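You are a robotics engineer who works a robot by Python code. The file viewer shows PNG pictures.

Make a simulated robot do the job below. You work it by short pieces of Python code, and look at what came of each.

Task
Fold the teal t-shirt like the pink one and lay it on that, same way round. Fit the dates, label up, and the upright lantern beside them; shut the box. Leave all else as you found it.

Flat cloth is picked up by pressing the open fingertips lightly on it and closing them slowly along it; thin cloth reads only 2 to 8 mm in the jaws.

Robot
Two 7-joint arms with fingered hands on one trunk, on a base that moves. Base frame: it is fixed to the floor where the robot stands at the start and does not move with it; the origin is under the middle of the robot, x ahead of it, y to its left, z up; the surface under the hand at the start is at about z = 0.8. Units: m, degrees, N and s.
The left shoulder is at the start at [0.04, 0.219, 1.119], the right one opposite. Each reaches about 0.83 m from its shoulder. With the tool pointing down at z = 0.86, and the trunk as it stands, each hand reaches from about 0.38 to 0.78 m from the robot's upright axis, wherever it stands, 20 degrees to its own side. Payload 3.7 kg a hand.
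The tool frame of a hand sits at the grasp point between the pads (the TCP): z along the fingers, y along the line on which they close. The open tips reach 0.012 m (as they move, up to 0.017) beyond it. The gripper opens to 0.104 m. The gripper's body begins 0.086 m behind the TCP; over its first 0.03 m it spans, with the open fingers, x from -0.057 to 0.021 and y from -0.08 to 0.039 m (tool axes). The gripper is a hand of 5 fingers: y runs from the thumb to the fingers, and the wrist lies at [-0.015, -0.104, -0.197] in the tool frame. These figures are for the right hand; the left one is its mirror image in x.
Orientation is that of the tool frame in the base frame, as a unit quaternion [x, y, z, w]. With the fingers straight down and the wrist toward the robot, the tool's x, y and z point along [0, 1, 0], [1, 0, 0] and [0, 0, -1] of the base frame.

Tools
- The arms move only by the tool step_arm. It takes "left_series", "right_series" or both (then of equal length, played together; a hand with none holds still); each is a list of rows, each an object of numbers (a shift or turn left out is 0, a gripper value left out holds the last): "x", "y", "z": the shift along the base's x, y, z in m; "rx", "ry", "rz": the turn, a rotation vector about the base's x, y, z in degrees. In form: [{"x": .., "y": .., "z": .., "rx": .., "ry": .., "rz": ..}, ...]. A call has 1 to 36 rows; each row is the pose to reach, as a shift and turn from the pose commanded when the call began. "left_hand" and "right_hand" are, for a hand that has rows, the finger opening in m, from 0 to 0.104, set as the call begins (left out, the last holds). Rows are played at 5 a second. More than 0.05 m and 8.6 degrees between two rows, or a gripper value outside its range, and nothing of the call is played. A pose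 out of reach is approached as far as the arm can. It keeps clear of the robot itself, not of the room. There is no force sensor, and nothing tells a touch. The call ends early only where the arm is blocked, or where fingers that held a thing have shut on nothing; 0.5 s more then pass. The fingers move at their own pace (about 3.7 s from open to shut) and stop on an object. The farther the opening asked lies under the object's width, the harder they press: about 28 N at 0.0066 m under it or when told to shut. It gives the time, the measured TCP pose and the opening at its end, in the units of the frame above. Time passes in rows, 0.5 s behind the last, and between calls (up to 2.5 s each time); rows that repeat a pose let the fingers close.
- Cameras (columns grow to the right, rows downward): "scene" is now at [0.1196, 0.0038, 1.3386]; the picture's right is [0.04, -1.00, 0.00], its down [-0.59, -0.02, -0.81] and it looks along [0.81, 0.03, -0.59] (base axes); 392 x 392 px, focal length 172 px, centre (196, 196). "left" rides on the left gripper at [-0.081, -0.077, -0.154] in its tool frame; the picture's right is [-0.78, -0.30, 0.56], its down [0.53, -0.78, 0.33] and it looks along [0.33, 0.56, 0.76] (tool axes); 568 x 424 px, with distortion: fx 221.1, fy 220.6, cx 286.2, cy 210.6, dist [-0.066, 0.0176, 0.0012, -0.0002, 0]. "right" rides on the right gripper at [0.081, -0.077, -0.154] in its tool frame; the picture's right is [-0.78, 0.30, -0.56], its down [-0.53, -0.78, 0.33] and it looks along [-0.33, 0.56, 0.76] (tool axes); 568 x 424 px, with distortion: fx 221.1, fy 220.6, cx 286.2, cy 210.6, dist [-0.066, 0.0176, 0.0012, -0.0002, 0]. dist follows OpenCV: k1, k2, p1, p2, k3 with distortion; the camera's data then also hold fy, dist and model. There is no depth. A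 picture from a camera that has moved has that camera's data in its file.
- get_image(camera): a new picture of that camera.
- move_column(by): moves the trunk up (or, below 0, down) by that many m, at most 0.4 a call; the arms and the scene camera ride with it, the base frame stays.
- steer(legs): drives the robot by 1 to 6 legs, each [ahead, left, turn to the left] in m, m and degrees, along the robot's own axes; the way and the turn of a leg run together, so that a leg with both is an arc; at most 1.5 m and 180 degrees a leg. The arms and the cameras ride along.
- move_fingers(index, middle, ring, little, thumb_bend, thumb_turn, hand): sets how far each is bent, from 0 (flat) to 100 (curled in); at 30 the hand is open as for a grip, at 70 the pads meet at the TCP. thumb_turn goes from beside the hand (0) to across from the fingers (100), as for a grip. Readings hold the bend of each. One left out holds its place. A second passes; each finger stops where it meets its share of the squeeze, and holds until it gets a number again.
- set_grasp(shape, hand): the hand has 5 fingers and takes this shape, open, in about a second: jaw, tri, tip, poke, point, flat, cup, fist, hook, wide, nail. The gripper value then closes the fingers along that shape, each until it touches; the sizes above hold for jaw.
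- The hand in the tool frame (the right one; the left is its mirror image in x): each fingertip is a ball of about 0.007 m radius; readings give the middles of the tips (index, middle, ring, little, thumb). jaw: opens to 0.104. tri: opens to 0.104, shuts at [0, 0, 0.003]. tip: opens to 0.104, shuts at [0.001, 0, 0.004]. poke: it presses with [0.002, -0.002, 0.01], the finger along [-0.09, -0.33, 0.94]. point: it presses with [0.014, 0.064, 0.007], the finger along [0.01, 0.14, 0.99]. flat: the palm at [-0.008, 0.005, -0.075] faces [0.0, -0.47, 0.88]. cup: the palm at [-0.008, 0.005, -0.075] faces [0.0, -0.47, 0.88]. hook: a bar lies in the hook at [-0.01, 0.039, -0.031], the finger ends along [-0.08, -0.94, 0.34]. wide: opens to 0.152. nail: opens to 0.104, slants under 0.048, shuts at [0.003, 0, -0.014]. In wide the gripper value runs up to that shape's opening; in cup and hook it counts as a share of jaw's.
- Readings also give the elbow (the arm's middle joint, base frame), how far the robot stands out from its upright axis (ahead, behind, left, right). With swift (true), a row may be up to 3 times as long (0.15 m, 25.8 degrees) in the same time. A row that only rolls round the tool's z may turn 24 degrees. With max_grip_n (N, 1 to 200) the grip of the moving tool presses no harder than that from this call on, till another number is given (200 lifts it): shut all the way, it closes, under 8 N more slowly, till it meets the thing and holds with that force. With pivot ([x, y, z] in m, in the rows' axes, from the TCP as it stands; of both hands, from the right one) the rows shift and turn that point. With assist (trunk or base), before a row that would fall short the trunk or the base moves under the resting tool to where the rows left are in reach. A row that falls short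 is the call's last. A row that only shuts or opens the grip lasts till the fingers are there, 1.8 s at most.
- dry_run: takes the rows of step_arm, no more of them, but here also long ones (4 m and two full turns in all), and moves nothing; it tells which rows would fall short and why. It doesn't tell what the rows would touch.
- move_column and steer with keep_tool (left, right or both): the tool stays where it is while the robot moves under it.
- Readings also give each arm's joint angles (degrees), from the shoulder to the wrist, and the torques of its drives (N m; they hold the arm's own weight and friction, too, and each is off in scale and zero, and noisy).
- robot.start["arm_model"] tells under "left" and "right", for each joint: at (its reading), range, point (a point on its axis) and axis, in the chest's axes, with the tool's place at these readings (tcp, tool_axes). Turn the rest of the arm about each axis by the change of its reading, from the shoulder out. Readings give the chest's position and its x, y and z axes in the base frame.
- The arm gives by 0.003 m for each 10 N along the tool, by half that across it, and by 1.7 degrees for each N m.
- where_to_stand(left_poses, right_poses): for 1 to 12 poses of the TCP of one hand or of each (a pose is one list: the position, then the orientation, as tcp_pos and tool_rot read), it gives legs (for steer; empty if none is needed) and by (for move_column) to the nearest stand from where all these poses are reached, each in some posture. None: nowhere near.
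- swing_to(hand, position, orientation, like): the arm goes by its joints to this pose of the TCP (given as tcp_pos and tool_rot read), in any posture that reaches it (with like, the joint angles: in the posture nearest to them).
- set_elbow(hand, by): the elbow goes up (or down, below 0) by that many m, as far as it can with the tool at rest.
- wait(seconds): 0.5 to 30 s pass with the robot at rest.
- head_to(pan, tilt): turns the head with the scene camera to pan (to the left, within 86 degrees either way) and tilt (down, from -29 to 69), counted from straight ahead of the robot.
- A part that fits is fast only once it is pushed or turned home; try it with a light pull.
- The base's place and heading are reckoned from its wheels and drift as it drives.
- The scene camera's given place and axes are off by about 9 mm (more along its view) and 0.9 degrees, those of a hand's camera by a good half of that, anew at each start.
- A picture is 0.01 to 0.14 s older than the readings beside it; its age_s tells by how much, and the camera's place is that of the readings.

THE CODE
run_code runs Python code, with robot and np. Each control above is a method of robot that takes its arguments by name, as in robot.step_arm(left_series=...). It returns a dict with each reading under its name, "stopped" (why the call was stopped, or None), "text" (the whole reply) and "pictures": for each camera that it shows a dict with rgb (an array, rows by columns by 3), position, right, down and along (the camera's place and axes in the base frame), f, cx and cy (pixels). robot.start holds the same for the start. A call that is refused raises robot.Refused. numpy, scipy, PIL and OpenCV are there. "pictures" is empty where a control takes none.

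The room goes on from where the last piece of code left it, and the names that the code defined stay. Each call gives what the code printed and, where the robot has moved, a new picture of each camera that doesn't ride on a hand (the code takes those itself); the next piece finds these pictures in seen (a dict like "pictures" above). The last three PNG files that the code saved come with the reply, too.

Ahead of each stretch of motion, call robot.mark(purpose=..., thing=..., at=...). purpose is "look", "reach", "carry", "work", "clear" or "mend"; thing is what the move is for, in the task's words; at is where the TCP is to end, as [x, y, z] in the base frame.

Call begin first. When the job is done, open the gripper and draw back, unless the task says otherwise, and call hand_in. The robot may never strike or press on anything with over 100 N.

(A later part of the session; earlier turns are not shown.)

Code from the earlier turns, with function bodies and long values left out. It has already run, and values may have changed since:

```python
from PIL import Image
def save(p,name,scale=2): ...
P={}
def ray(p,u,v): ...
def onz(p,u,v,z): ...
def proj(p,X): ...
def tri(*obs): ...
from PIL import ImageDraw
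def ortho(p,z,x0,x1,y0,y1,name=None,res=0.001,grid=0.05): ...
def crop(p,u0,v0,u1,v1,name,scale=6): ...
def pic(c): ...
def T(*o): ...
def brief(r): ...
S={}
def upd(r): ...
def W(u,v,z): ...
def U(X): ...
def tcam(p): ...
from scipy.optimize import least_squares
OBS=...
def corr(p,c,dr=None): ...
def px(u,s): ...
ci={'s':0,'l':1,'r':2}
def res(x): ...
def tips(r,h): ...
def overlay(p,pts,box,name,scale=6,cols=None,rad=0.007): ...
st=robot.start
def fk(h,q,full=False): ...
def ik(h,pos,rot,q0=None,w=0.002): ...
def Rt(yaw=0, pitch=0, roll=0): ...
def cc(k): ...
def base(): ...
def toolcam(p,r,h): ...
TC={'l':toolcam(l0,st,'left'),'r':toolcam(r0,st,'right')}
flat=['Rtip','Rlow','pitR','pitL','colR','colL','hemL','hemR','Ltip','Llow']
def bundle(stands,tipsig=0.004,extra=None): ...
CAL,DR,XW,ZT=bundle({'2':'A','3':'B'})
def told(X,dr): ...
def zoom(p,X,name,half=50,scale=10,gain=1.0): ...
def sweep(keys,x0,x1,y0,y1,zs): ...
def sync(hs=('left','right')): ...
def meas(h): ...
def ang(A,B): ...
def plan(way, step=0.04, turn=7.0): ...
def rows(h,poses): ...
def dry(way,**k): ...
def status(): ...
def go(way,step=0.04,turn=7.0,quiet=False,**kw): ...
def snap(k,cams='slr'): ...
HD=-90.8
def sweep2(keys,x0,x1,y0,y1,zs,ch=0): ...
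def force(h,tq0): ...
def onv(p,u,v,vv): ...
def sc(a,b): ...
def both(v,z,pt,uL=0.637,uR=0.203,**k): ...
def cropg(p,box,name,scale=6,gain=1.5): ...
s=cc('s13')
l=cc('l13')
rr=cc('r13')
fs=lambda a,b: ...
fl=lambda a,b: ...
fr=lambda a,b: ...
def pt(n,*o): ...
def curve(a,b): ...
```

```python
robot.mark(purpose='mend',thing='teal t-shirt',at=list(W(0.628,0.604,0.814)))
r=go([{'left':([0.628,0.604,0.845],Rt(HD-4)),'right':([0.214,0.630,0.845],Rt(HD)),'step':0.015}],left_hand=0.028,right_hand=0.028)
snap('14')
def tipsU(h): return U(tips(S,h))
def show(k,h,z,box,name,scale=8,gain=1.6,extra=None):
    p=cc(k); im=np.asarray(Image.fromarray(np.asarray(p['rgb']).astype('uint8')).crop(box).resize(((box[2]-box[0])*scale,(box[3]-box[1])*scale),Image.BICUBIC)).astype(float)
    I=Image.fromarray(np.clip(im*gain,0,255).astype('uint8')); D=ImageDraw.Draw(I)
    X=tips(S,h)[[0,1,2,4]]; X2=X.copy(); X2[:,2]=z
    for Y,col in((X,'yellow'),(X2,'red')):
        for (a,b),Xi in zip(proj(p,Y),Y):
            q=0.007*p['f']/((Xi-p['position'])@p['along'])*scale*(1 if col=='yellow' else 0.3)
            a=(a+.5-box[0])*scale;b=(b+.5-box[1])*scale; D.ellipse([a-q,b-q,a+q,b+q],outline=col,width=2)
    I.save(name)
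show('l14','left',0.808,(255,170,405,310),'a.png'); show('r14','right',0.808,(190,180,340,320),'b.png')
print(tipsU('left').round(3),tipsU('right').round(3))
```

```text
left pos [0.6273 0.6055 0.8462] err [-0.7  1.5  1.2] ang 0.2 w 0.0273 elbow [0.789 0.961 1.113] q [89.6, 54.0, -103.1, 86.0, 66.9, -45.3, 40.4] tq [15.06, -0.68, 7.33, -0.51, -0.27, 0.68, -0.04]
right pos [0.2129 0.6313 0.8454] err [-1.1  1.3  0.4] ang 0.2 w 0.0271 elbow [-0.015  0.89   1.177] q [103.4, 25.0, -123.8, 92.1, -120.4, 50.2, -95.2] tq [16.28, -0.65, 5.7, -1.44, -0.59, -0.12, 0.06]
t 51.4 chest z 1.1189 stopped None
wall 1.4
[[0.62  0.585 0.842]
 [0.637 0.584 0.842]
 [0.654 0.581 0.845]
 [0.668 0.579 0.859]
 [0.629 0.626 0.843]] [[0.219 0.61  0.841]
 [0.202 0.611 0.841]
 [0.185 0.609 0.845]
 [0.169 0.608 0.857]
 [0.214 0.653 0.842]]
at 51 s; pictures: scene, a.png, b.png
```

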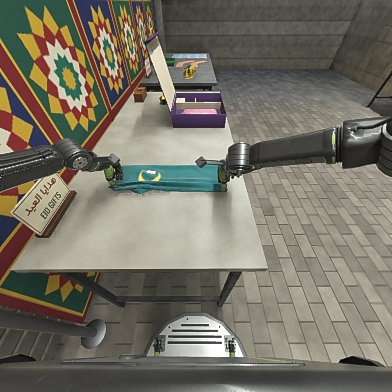

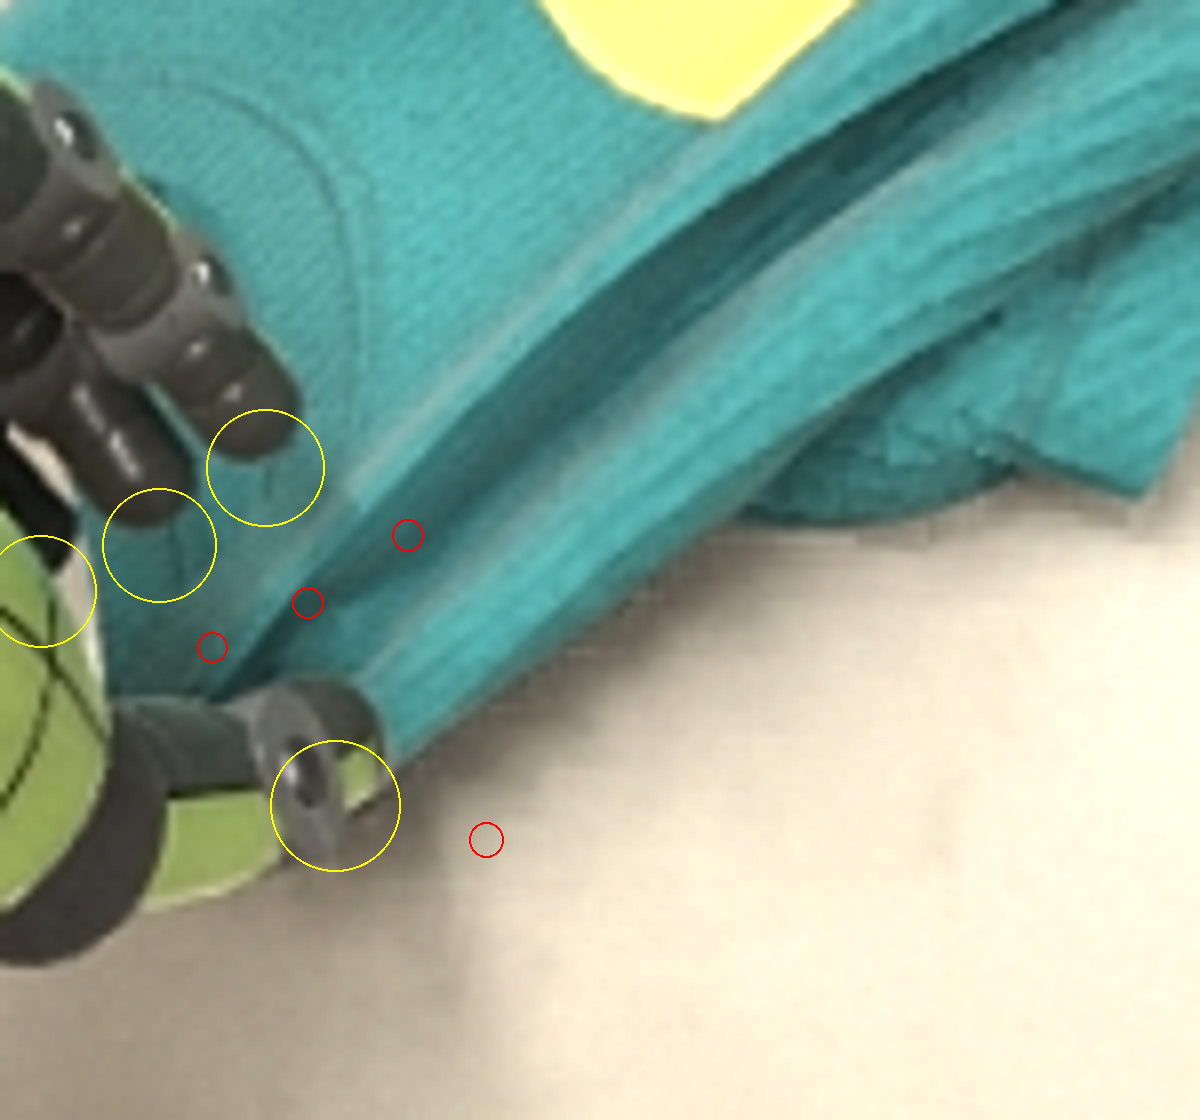

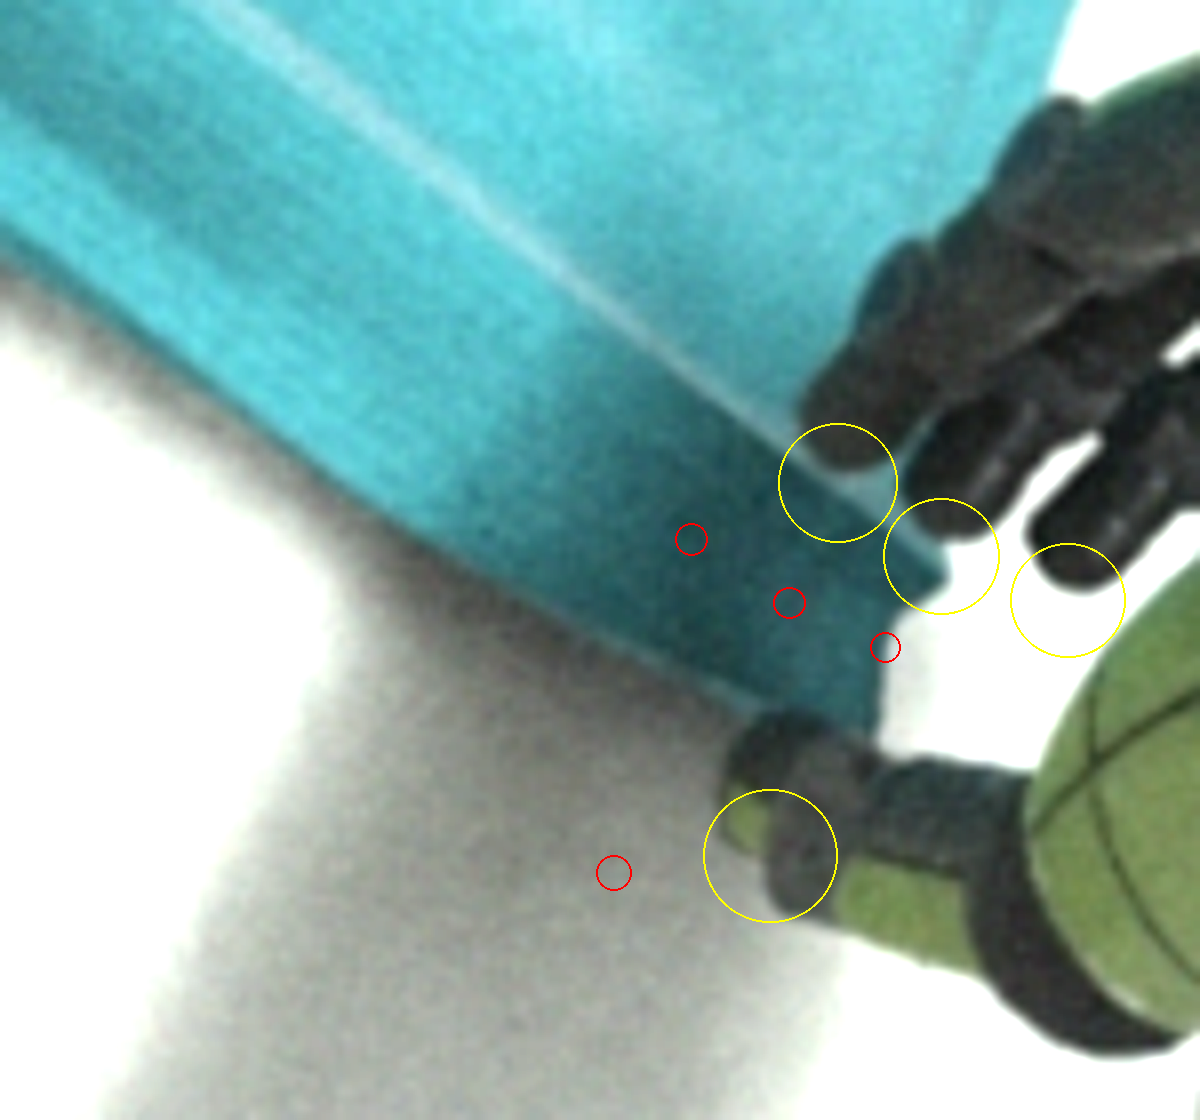

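```python
def cp(box,s,a,b): return (box[0]+(a+.5)/s-.5,box[1]+(b+.5)/s-.5)
ft6={'l':[[-0.0067,0.042,0.0042],[0.0108,0.0421,0.0039],[-0.0003,-0.0429,0.0024]],'r':[[0.0064,0.0419,0.0045],[-0.0115,0.0416,0.0038],[-0.0268,0.0421,0.0],[0.0007,-0.0433,0.003]]}
TIPOBS={'l':[(np.array(S['left_fingertips'])[i],cp((255,170),8,*q)) for i,q in((0,(250,412)),(1,(142,478)),(4,(335,738)))]+[(np.array(X),cp((220,160),6,*q)) for X,q in zip(ft6['l'],[(358,262),(283,318),(508,757)])]+[(np.array(st['left_fingertips'][0]),cp((200,150),6,458,252))],
        'r':[(np.array(S['right_fingertips'])[i],cp((190,180),8,*q)) for i,q in((0,(847,422)),(1,(955,492)),(2,(1080,540)),(4,(780,778)))]+[(np.array(X),cp((220,160),6,*q)) for X,q in zip(ft6['r'],[(500,328),(570,378),(655,420),(352,850)])]+[(np.array(st['right_fingertips'][0]),cp((230,160),6,460,255))]}
def uvpix(k,u,v,z=0.8):
    a,b=proj(cc(k),W(u,v,z))[0]; return (a,b)
o=lambda c,r_,res=0.001,x1=1.0,y1=1.05:(x1-r_*res,y1-c*res)
OBS['s4']=(1,{n:uvpix('s4',*o(*q)) for n,q in dict(hemL=(332,812),hemR=(703,818),Rtip=(809,440),Rlow=(752,535),pitR=(702,522),Ltip=(237,431),Llow=(300,532),pitL=(335,516),colL=(463,312),colR=(580,312)).items()})
OBS['l4']=(1,{n:uvpix('l4',*o(*q)) for n,q in dict(hemL=(335,816),hemR=(704,821),Rtip=(811,440),Rlow=(749,540),pitR=(708,524),Ltip=(241,434),Llow=(302,534),pitL=(339,519),colL=(468,313),colR=(584,314)).items()})
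OBS['r4']=(1,{n:uvpix('r4',*o(*q)) for n,q in dict(hemL=(333,813),hemR=(702,818),Rtip=(809,438),Rlow=(747,538),pitR=(706,523),Llow=(299,533),pitL=(337,518),colL=(467,311),colR=(584,312)).items()})
OBS['l5']=(2,dict(Rtip=(533,126),Rlow=(640,67),pitR=(644,97),pitL=(1114,517),FLb=None))
del OBS['l5'][1]['FLb']
OBS['r5']=(2,dict(hemL=(520,743),hemR=(673,254),FLb=(735,160)))
def bundle2(stands,post):
    names=sorted({n for k in OBS for n in OBS[k][1]})
    sl=sorted(set(stands.values())); ns=len(sl); pl=sorted(set(post.values())); npl=len(pl)
    def res(x):
        C=x[:18].reshape(3,6); zt=x[18]; i=19; DR=dict(zip(sl,x[i:i+3*ns].reshape(-1,3))); i+=3*ns
        E=dict(zip(pl,x[i:i+6*npl].reshape(-1,6))); i+=6*npl; X=dict(zip(names,x[i:].reshape(-1,3)))
        out=[]
        for k,(s,d) in OBS.items():
            c=C[ci[k[0]]]+(E[post[k]] if k in post else 0)
            q=corr(P[k],c,DR[stands[k[1:]]] if k[1:] in stands else None)
            uv=proj(q,[X[n] for n in d]); o=np.array([[px(a,s),px(b,s)] for a,b in d.values()])
            out+=list(((uv-o)/0.7).ravel())
        for h in 'lr':
            q=corr(TC[h],C[ci[h]])
            out+=list(((proj(q,[a for a,b in TIPOBS[h]])-np.array([b for a,b in TIPOBS[h]]))/1.5).ravel())
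        for i,(a,b) in enumerate([(0.007,0.01),(0.005,0.006),(0.005,0.006)]):
            out+=list(C[i,:3]/a)+list(C[i,3:]/b)
        for s in pl: out+=list(E[s][:3]/0.002)+list(E[s][3:]/0.003)
        for s in sl: out+=list(DR[s]/(np.array([0.004,0.004,0.005]) if s=='A' else np.array([0.04,0.04,0.03])))
        out+=[(X[n][2]-zt-0.002)/0.001 for n in flat]+[(X[n][2]-zt)/0.001 for n in ['tNL','FLb','BLb']]+[(zt-0.799)/0.002]
        out+=[(X[n][2]-X['BL'][2])/0.001 for n in ['BR','FL','FR']]+[(X[n][2]-X['cross'][2])/0.001 for n in ['crossR','kBL','kBR','kFL','kFR']]
        return np.array(out)
    x0=np.r_[CAL.ravel(),0.798,np.array([DR.get(s,DR['B']) for s in sl]).ravel(),np.zeros(6*npl),np.array([XW[n] for n in names]).ravel()]
    sol=least_squares(res,x0,loss='soft_l1',x_scale=0.01,max_nfev=40); x=sol.x
    print('rms',np.sqrt(np.mean(res(x)**2)),'zt',x[18]); C=x[:18].reshape(3,6); print(C[:,:3].round(4),np.degrees(C[:,3:]).round(2))
    i=19+3*ns; print(dict(zip(pl,x[i:i+6*npl].reshape(-1,6).round(4))))
    for h in 'lr': print((proj(corr(TC[h],C[ci[h]]),[a for a,b in TIPOBS[h]])-np.array([b for a,b in TIPOBS[h]])).round(1).tolist())
    return C.copy(),dict(zip(sl,x[19:19+3*ns].reshape(-1,3))),dict(zip(names,x[i+6*npl:].reshape(-1,3))),x[18]
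CAL_old=CAL.copy()
CAL,DR,XW,ZT=bundle2({'2':'A','3':'B','4':'C','5':'C'},{**{k:k[0]+'0' for k in ['l0','l2','l3','l4','r0','r2','r3','r4']},'l5':'l5','r5':'r5'})
show('l14','left',0.808,(255,170,405,310),'a.png'); show('r14','right',0.808,(190,180,340,320),'b.png')
```

```text
rms 0.824266565170646 zt 0.8016640008792049
[[ 0.0051  0.0075  0.004 ]
 [ 0.0022  0.0061 -0.0128]
 [-0.0079 -0.0042 -0.0083]] [[-0.04 -0.38 -0.12]
 [-0.27 -0.46  0.45]
 [-0.39 -0.65 -0.07]]
{'l0': array([ 0.0013, -0.0016, -0.0002, -0.0001, -0.002 ,  0.001 ]), 'l5': array([ 0.0009, -0.0025, -0.0002,  0.0008,  0.0008, -0.0003]), 'r0': array([-0.0006, -0.0052, -0.0004, -0.0003, -0.0006, -0.0001]), 'r5': array([-0.0008, -0.0069,  0.0006,  0.0007, -0.0009, -0.    ])}
[[0.2, -0.4], [0.5, 1.2], [-2.1, 0.0], [1.4, 0.5], [0.9, 0.2], [-1.5, 0.9], [-0.6, -0.2]]
[[0.3, -0.6], [-0.4, 0.1], [-0.2, -0.2], [0.3, 0.5], [-1.7, 0.3], [0.2, 1.2], [-0.6, 0.4], [1.0, 1.0], [0.7, -0.8]]
at 51 s; pictures: a.png, b.png
```

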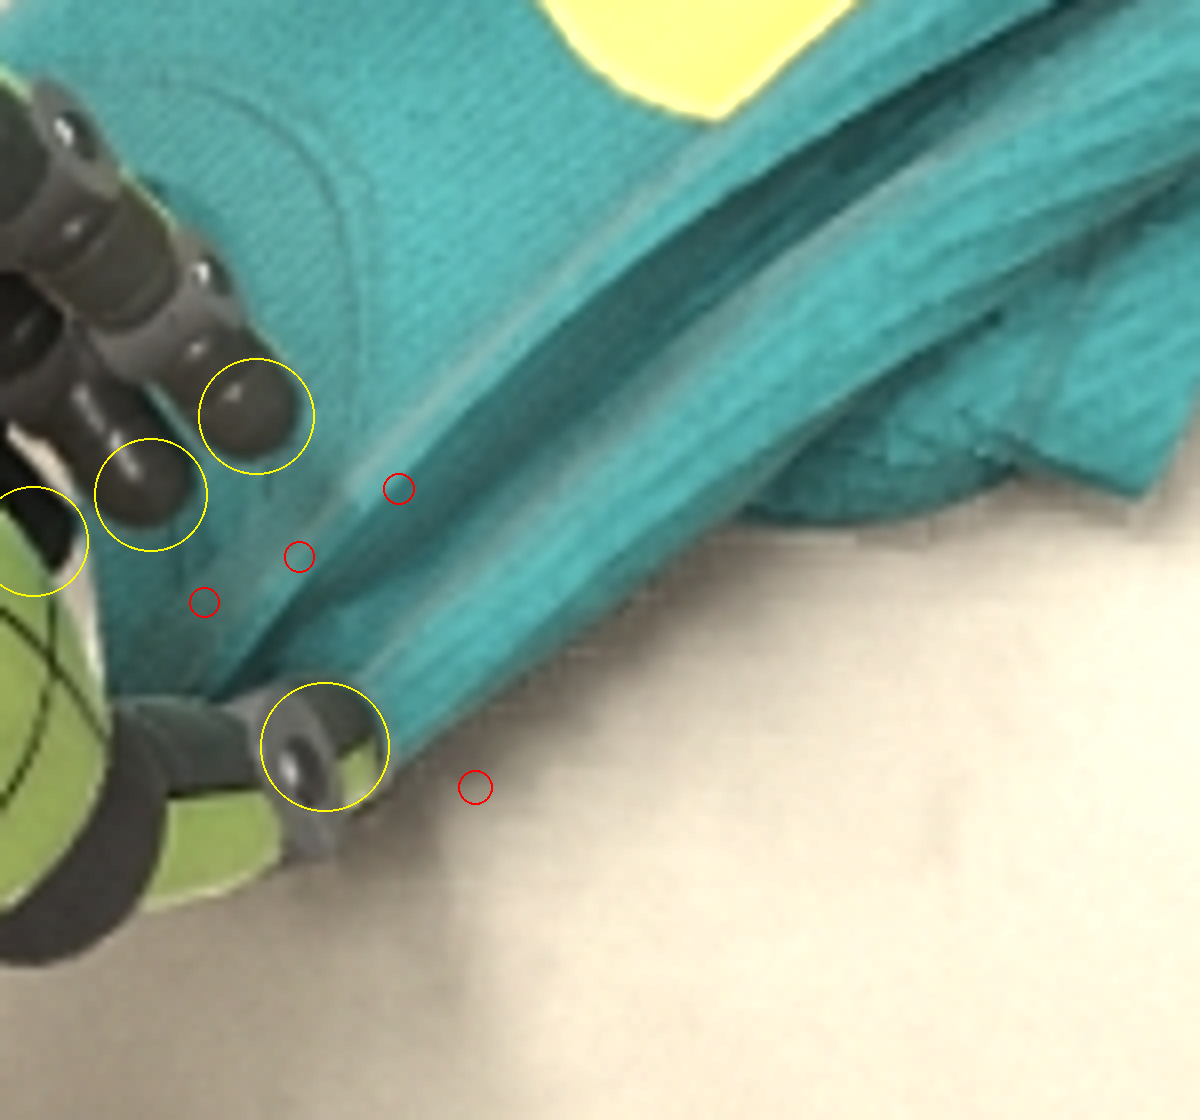

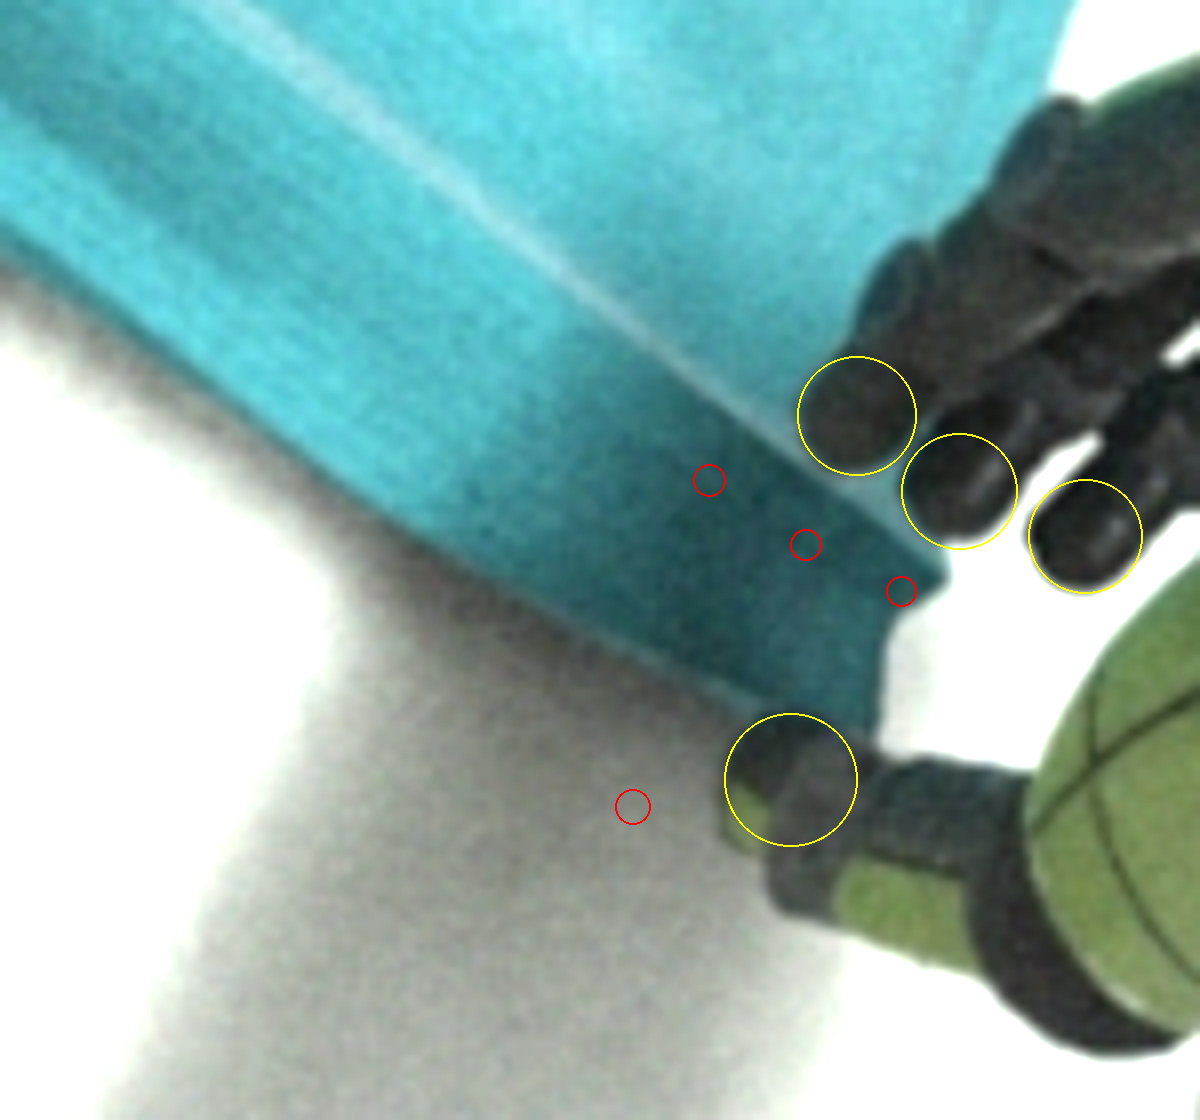

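```python
r=go([{'left':([0.629,0.6105,0.83],None),'right':([0.214,0.631,0.83],None),'step':0.01},{'left':([0.629,0.6105,0.8115],None),'right':([0.214,0.631,0.8125],None),'step':0.006}])
snap('15','lr')
show('l15','left',0.802,(255,170,405,310),'a.png'); show('r15','right',0.802,(190,180,340,320),'b.png')
```

```text
left pos [0.6277 0.6117 0.8153] err [-1.3  1.2  3.8] ang 0.5 w 0.0274 elbow [0.788 0.962 1.099] q [85.6, 53.9, -103.4, 85.9, 62.6, -42.1, 43.5] tq [11.89, -0.78, 5.64, -0.1, -0.1, 0.51, -0.07]
right pos [0.2134 0.6322 0.815 ] err [-0.6  1.2  2.5] ang 0.5 w 0.0274 elbow [-0.011  0.885  1.157] q [99.5, 24.1, -124.5, 90.4, -124.9, 48.9, -92.4] tq [14.43, -0.82, 4.38, -1.25, -0.29, -0.08, -0.01]
t 53.1 chest z 1.1189 stopped None
wall 19.5
at 54 s; pictures: scene, a.png, b.png
```

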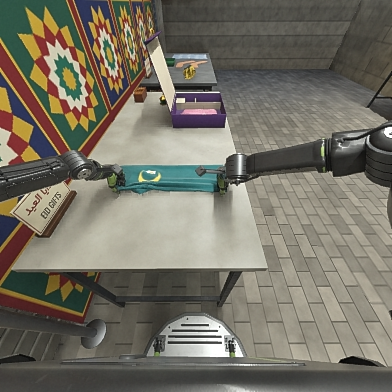

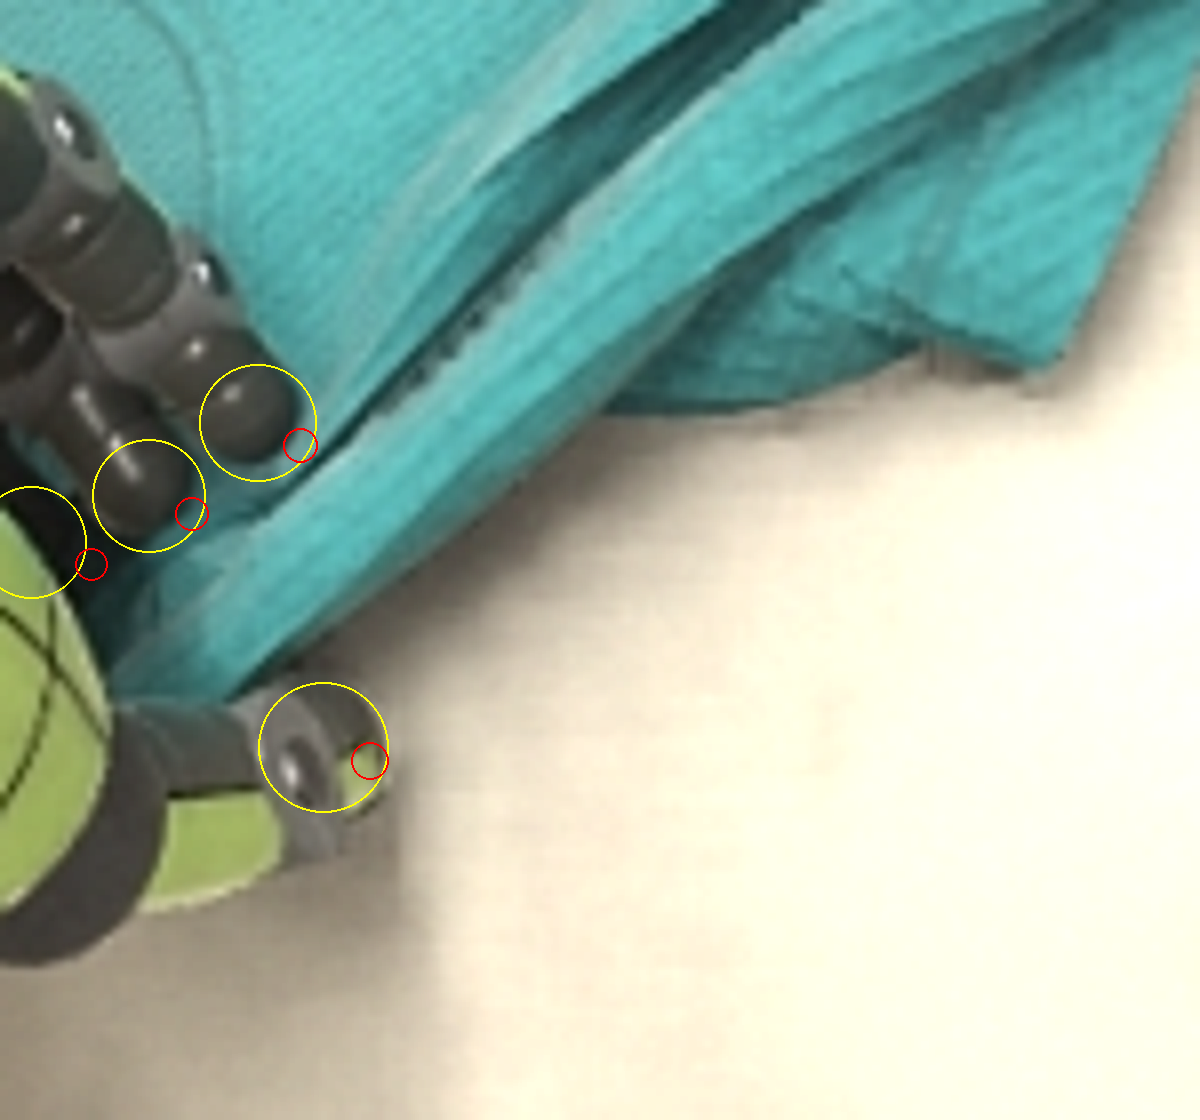

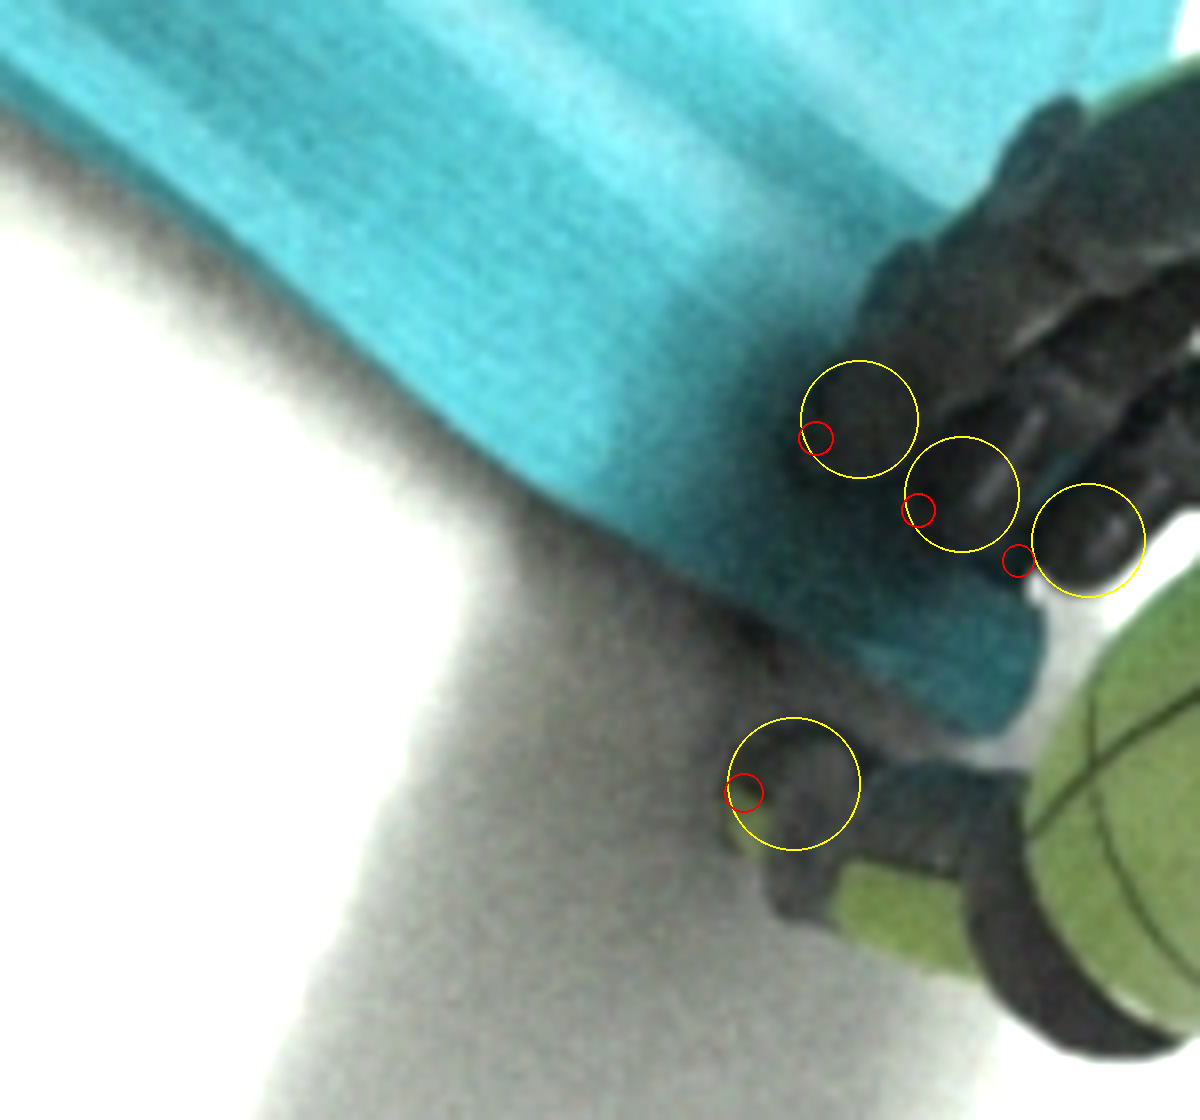

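```python
r=go([{'left':([0.629,0.6115,0.811],None),'right':([0.214,0.631,0.8115],None),'n':6}],left_hand=0.0,right_hand=0.0)
print(S['left_fingertips'],S['right_fingertips'],S['left_bend'],S['right_bend'])
snap('16','lr')
cropg(P['l16'],(255,150,455,310),'a.png',6); cropg(P['r16'],(140,160,340,320),'b.png',6)
```

```text
left pos [0.6268 0.6117 0.8161] err [-2.2  0.2  5.1] ang 0.5 w 0.0 elbow [0.789 0.962 1.1  ] q [85.7, 53.9, -103.3, 85.9, 62.8, -42.1, 43.2] tq [11.51, 0.78, 5.01, -0.53, -0.23, 0.13, -0.11]
right pos [0.2126 0.6319 0.8152] err [-1.4  0.9  3.7] ang 0.4 w 0.0 elbow [-0.011  0.885  1.157] q [99.5, 24.1, -124.5, 90.2, -124.7, 48.8, -92.6] tq [13.92, -0.98, 4.03, -0.88, -0.16, -0.13, 0.02]
t 56.5 chest z 1.1189 stopped None
wall 61.2
[[-0.0053, 0.0055, 0.0049], [0.0138, 0.0053, 0.005], [0.0273, -0.0011, 0.0008], [0.0432, 0.0017, -0.0118], [0.0007, -0.0108, 0.0042]] [[0.0057, -0.0013, 0.0031], [-0.0114, 0.0029, 0.0049], [-0.0276, -0.0002, 0.0007], [-0.0426, 0.0023, -0.0114], [-0.0021, 0.0029, 0.0017]] [67.0, 70.0, 72.0, 72.0, 70.0, 100.0] [71.0, 71.0, 72.0, 72.0, 70.0, 100.0]
at 57 s; pictures: scene, a.png, b.png
```

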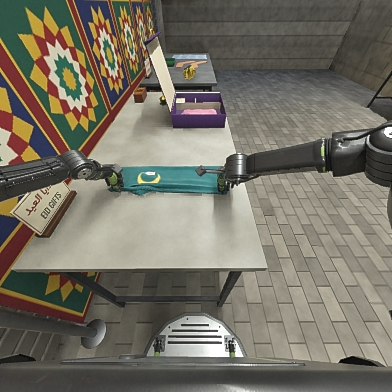

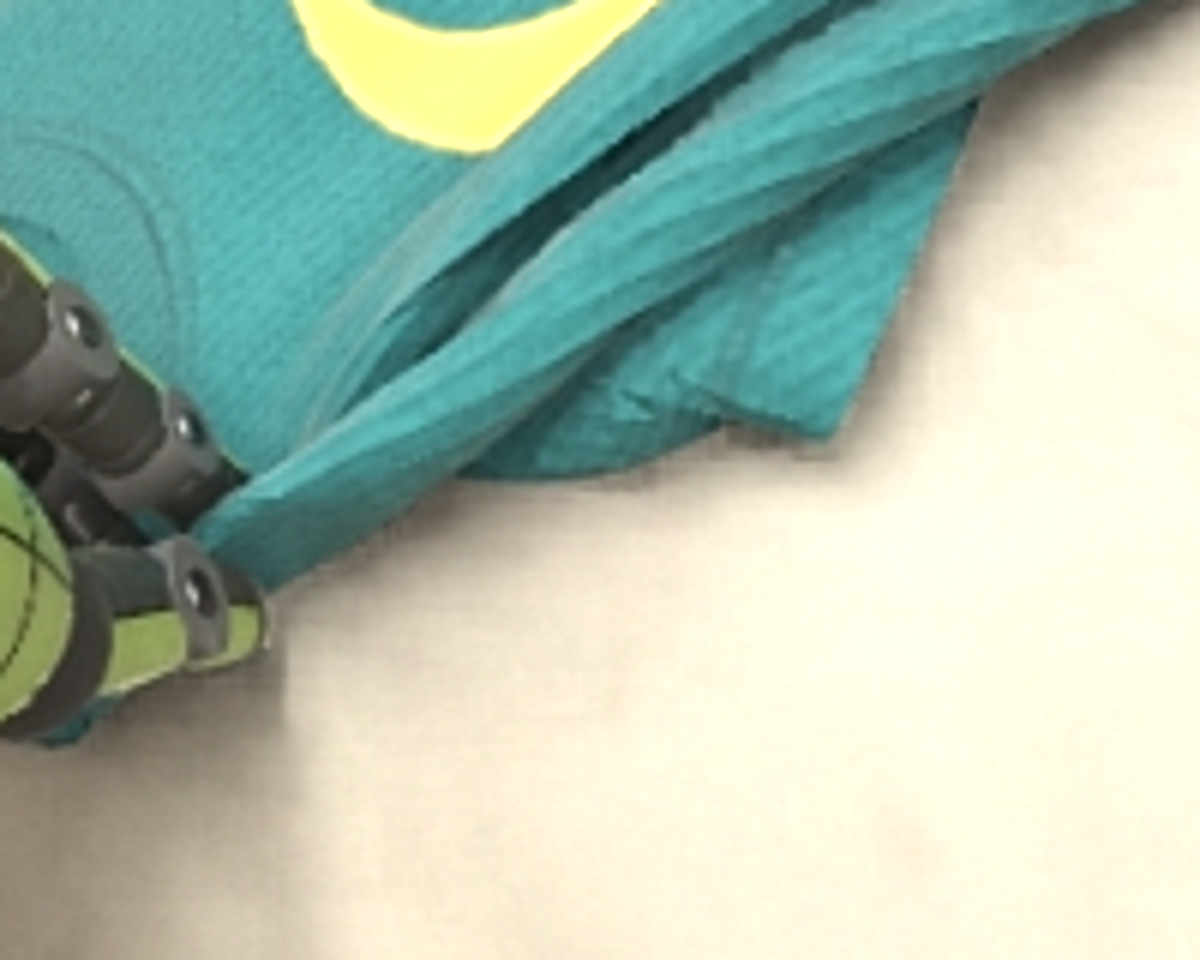

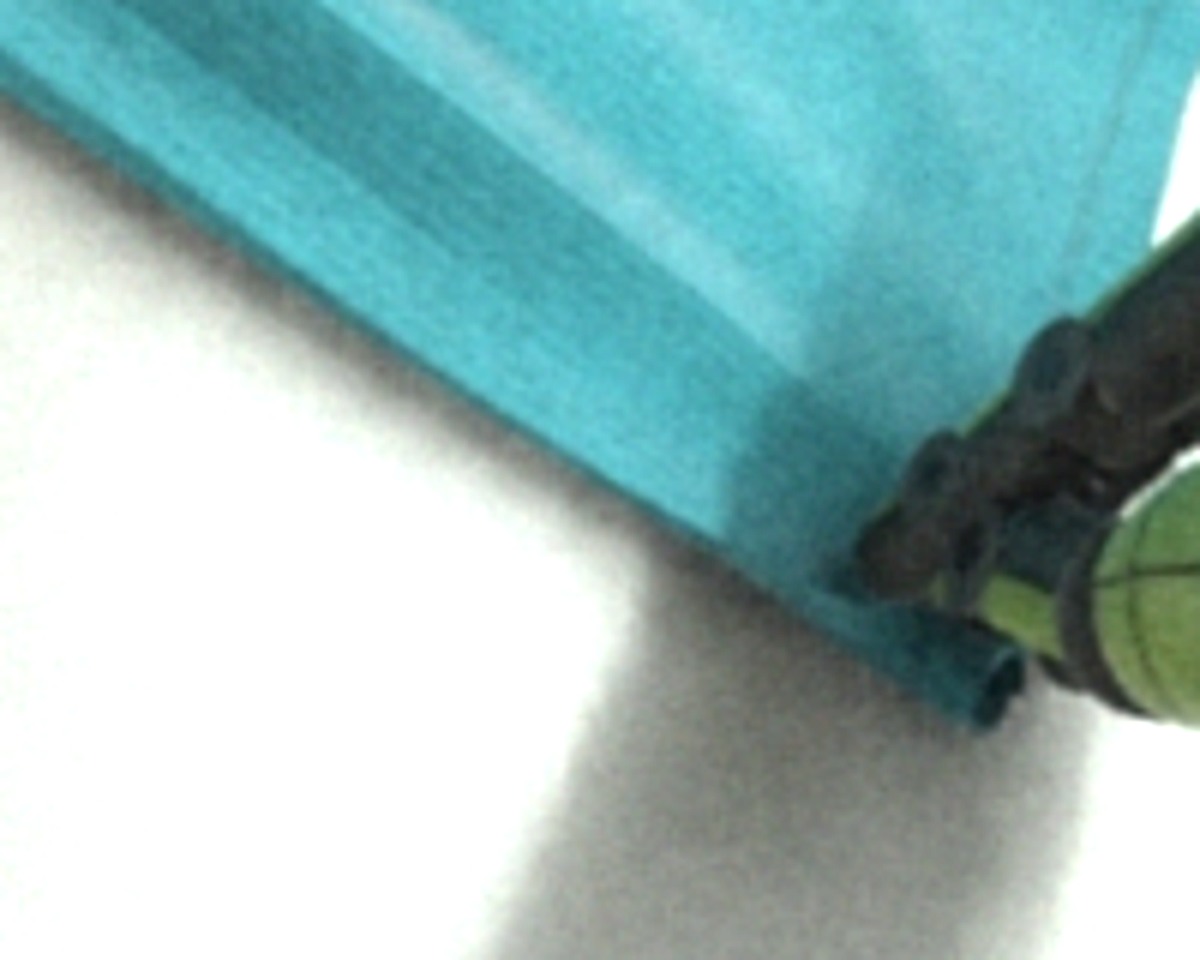

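```python
q=cc('r16')
for a,b in [(100,175),(400,380),(700,545),(830,625),(900,670),(975,728),(1020,665)]:
    print(U(onz(q,*cp((140,160),6,a,b),0.806)).round(4))
print(tipsU('right').round(4)); print(tipsU('left').round(4))
P['s16']=pic('scene'); ortho(tcam(cc('s16')),0.808,0.1,0.8,0.35,0.75,'c.png',res=0.0007)
```

```text
[0.3362 0.641  0.806 ]
[0.2934 0.6448 0.806 ]
[0.247  0.6443 0.806 ]
[0.2238 0.6453 0.806 ]
[0.2104 0.6462 0.806 ]
[0.1949 0.6486 0.806 ]
[0.1897 0.6359 0.806 ]
[[0.2183 0.6331 0.8121]
 [0.2012 0.6291 0.8103]
 [0.185  0.6324 0.8146]
 [0.17   0.6302 0.8267]
 [0.2105 0.629  0.8135]]
[[0.621  0.6067 0.8113]
 [0.64   0.6052 0.8111]
 [0.6541 0.6105 0.8152]
 [0.6697 0.6064 0.8278]
 [0.6284 0.6224 0.8118]]
at 57 s; pictures: c.png
```

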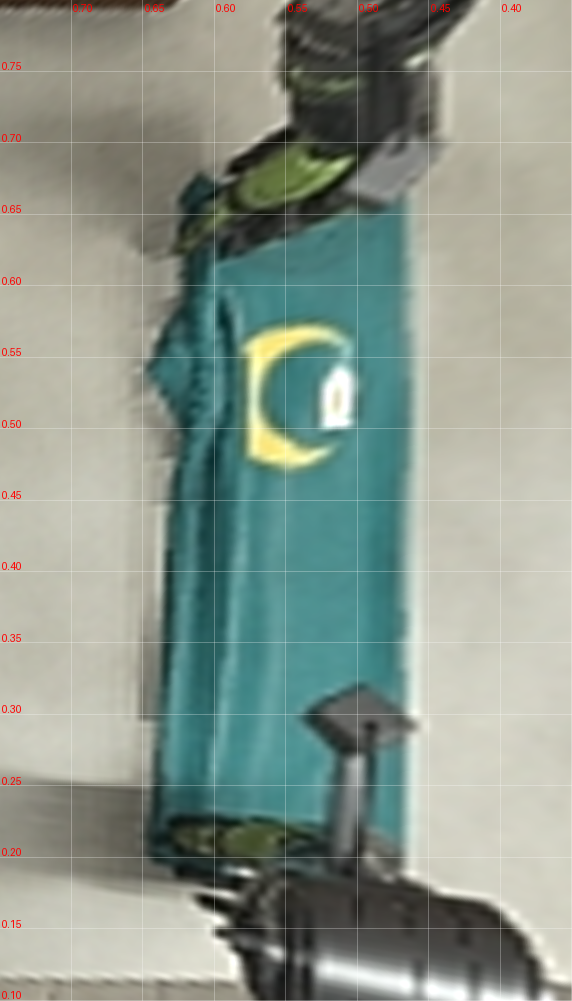

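```python
robot.mark(purpose='mend',thing='teal t-shirt',at=list(W(0.214,0.642,0.812)))
r=go([{'right':([0.214,0.633,0.832],Rt(HD,3)),'n':2},{'right':([0.214,0.642,0.832],Rt(HD,7)),'n':3},{'right':([0.214,0.642,0.811],Rt(HD,7)),'step':0.006}],right_hand=0.03)
snap('17','r'); show('r17','right',0.801,(190,180,340,320),'b.png'); print(tipsU('right').round(4))
```

```text
left pos [0.627  0.612  0.8162] err [-2.   0.5  5.2] ang 0.5 w 0.0 elbow [0.789 0.962 1.1  ] q [85.7, 54.0, -103.3, 85.9, 62.7, -42.1, 43.3] tq [11.43, 0.22, 4.87, -0.63, -0.17, 0.16, -0.14]
right pos [0.2128 0.6437 0.8145] err [-1.2  1.7  3.5] ang 0.3 w 0.0298 elbow [-0.023  0.889  1.152] q [98.6, 26.5, -125.2, 98.0, -139.8, 52.7, -80.1] tq [13.26, -0.26, 4.01, -0.86, -0.3, 0.01, -0.08]
t 58.6 chest z 1.1191 stopped None
wall 28.4
[[0.2188 0.6212 0.8132]
 [0.2011 0.6209 0.8127]
 [0.1842 0.6216 0.8174]
 [0.1702 0.6216 0.8291]
 [0.2123 0.6659 0.8089]]
at 59 s; pictures: scene, b.png
```

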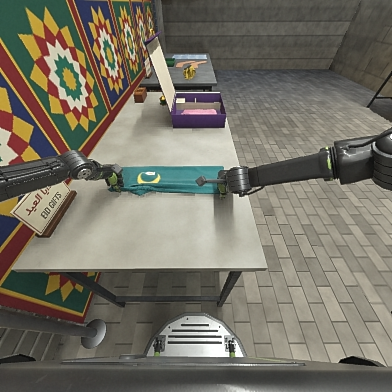

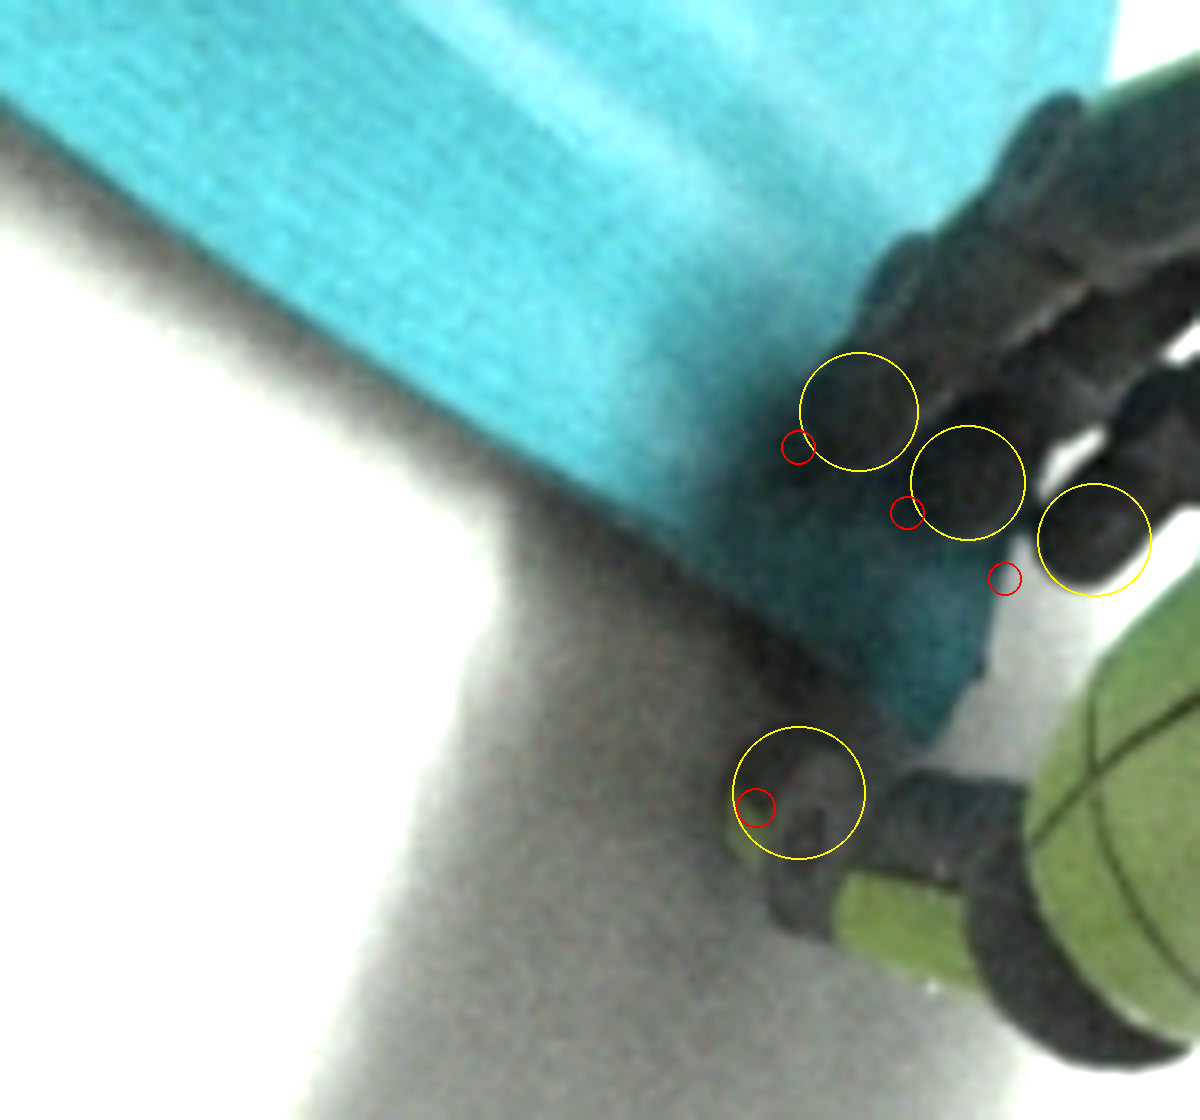

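```python
r=go([{'right':([0.214,0.642,0.8105],Rt(HD,12)),'n':3},{'right':([0.214,0.642,0.8105],Rt(HD,12)),'n':3}],right_hand=0.0)
print(S['right_fingertips'],S['right_bend'])
snap('18','r'); cropg(P['r18'],(140,160,340,320),'b.png',6)
```

```text
left pos [0.627  0.6119 0.8161] err [-2.   0.4  5.1] ang 0.5 w 0.0 elbow [0.789 0.962 1.1  ] q [85.6, 53.9, -103.3, 85.8, 62.8, -42.0, 43.2] tq [11.6, 0.46, 4.73, -0.69, -0.15, 0.05, -0.15]
right pos [0.2137 0.6433 0.8153] err [-0.3  1.3  4.8] ang 0.5 w 0.0 elbow [-0.028  0.891  1.143] q [96.9, 27.5, -124.8, 100.7, -148.8, 55.6, -74.6] tq [12.26, -0.34, 3.07, -0.64, -0.02, 0.08, -0.05]
t 60.6 chest z 1.119 stopped None
wall 30.4
[[0.0071, 0.001, 0.004], [-0.0104, 0.0034, 0.0051], [-0.0275, -0.0004, 0.0], [-0.0425, 0.0015, -0.0118], [-0.0004, -0.0117, 0.0051]] [70.0, 71.0, 72.0, 72.0, 70.0, 100.0]
at 61 s; pictures: scene, b.png
```

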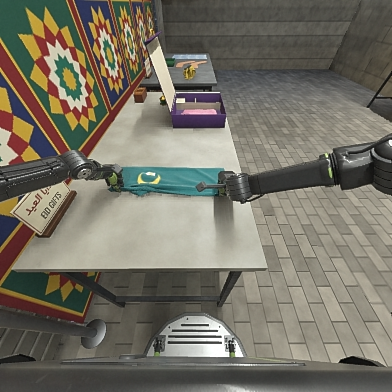

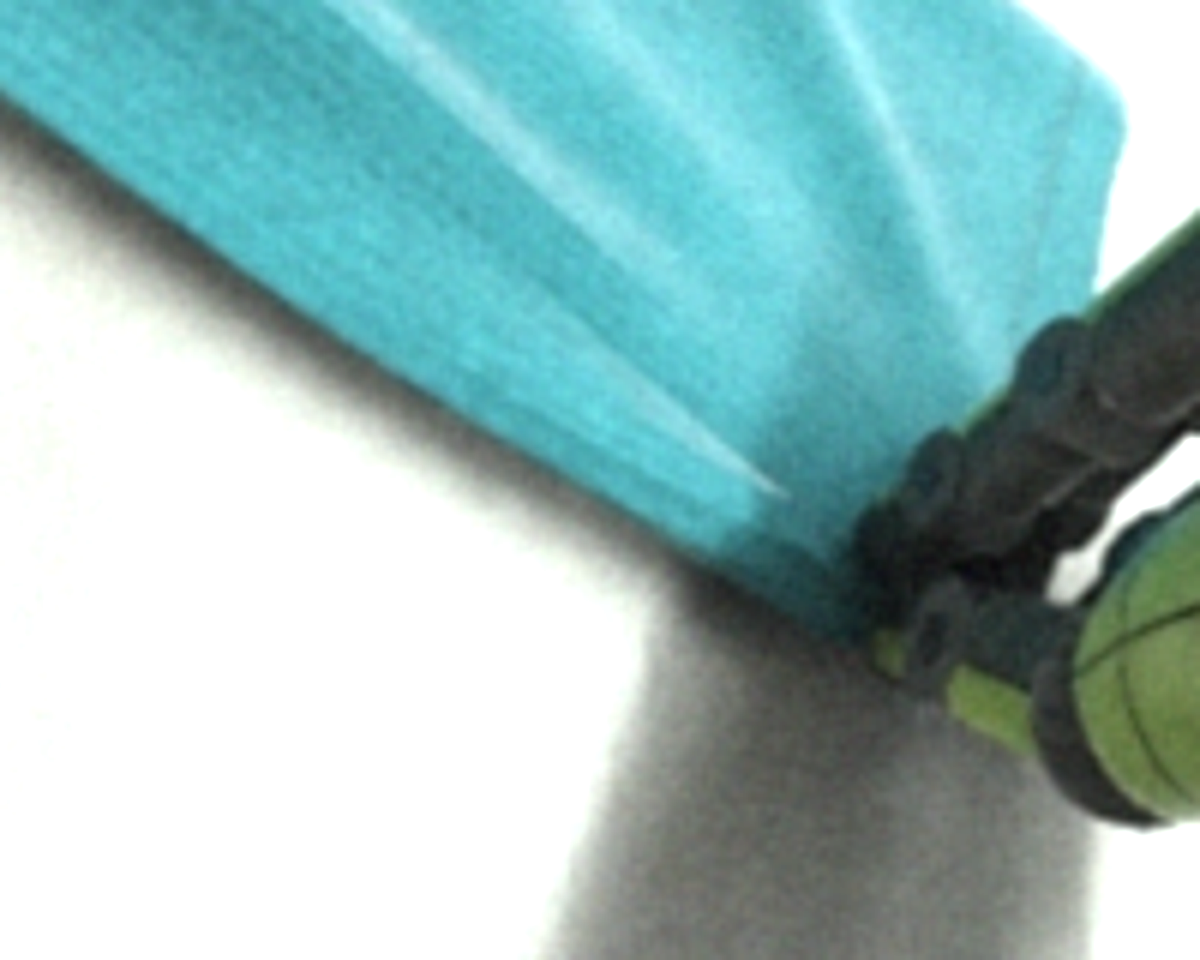

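```python
robot.mark(purpose='work',thing='teal t-shirt',at=list(W(0.63,0.62,0.87)))
r=go([{'left':([0.629,0.613,0.83],None),'right':([0.214,0.640,0.83],None),'step':0.01},{'left':([0.63,0.618,0.87],Rt(HD-2,10)),'right':([0.213,0.625,0.87],Rt(HD,10)),'step':0.015}])
print(S['left_fingertips'],S['right_fingertips'])
snap('19'); save(P['l19'],'a.png'); save(P['r19'],'b.png'); cropg(P['s19'],(90,130,250,210),'c.png',8,1.3)
```

```text
left pos [0.6291 0.6199 0.8718] err [-0.9  1.9  1.8] ang 0.2 w 0.0 elbow [0.813 0.993 1.113] q [89.3, 61.3, -101.9, 98.7, 49.2, -43.6, 56.2] tq [12.85, -0.81, 7.51, -0.41, -0.35, 0.71, -0.1]
right pos [0.2124 0.6265 0.8717] err [-0.6  1.5  1.7] ang 0.3 w 0.0 elbow [-0.029  0.897  1.181] q [104.5, 27.9, -123.1, 99.4, -135.8, 53.8, -84.1] tq [15.64, -0.87, 6.04, -1.69, -0.7, 0.01, 0.02]
t 62.6 chest z 1.1183 stopped None
wall 23.7
[[-0.0053, 0.0055, 0.0049], [0.0138, 0.0053, 0.005], [0.0283, -0.0005, 0.001], [0.0432, 0.0017, -0.0118], [0.0007, -0.0108, 0.0042]] [[0.0072, -0.0004, 0.0031], [-0.0099, 0.0028, 0.0045], [-0.0275, -0.0004, 0.0], [-0.0425, 0.0015, -0.0118], [-0.0012, -0.0073, 0.0031]]
at 63 s; pictures: scene, a.png, b.png, c.png
```

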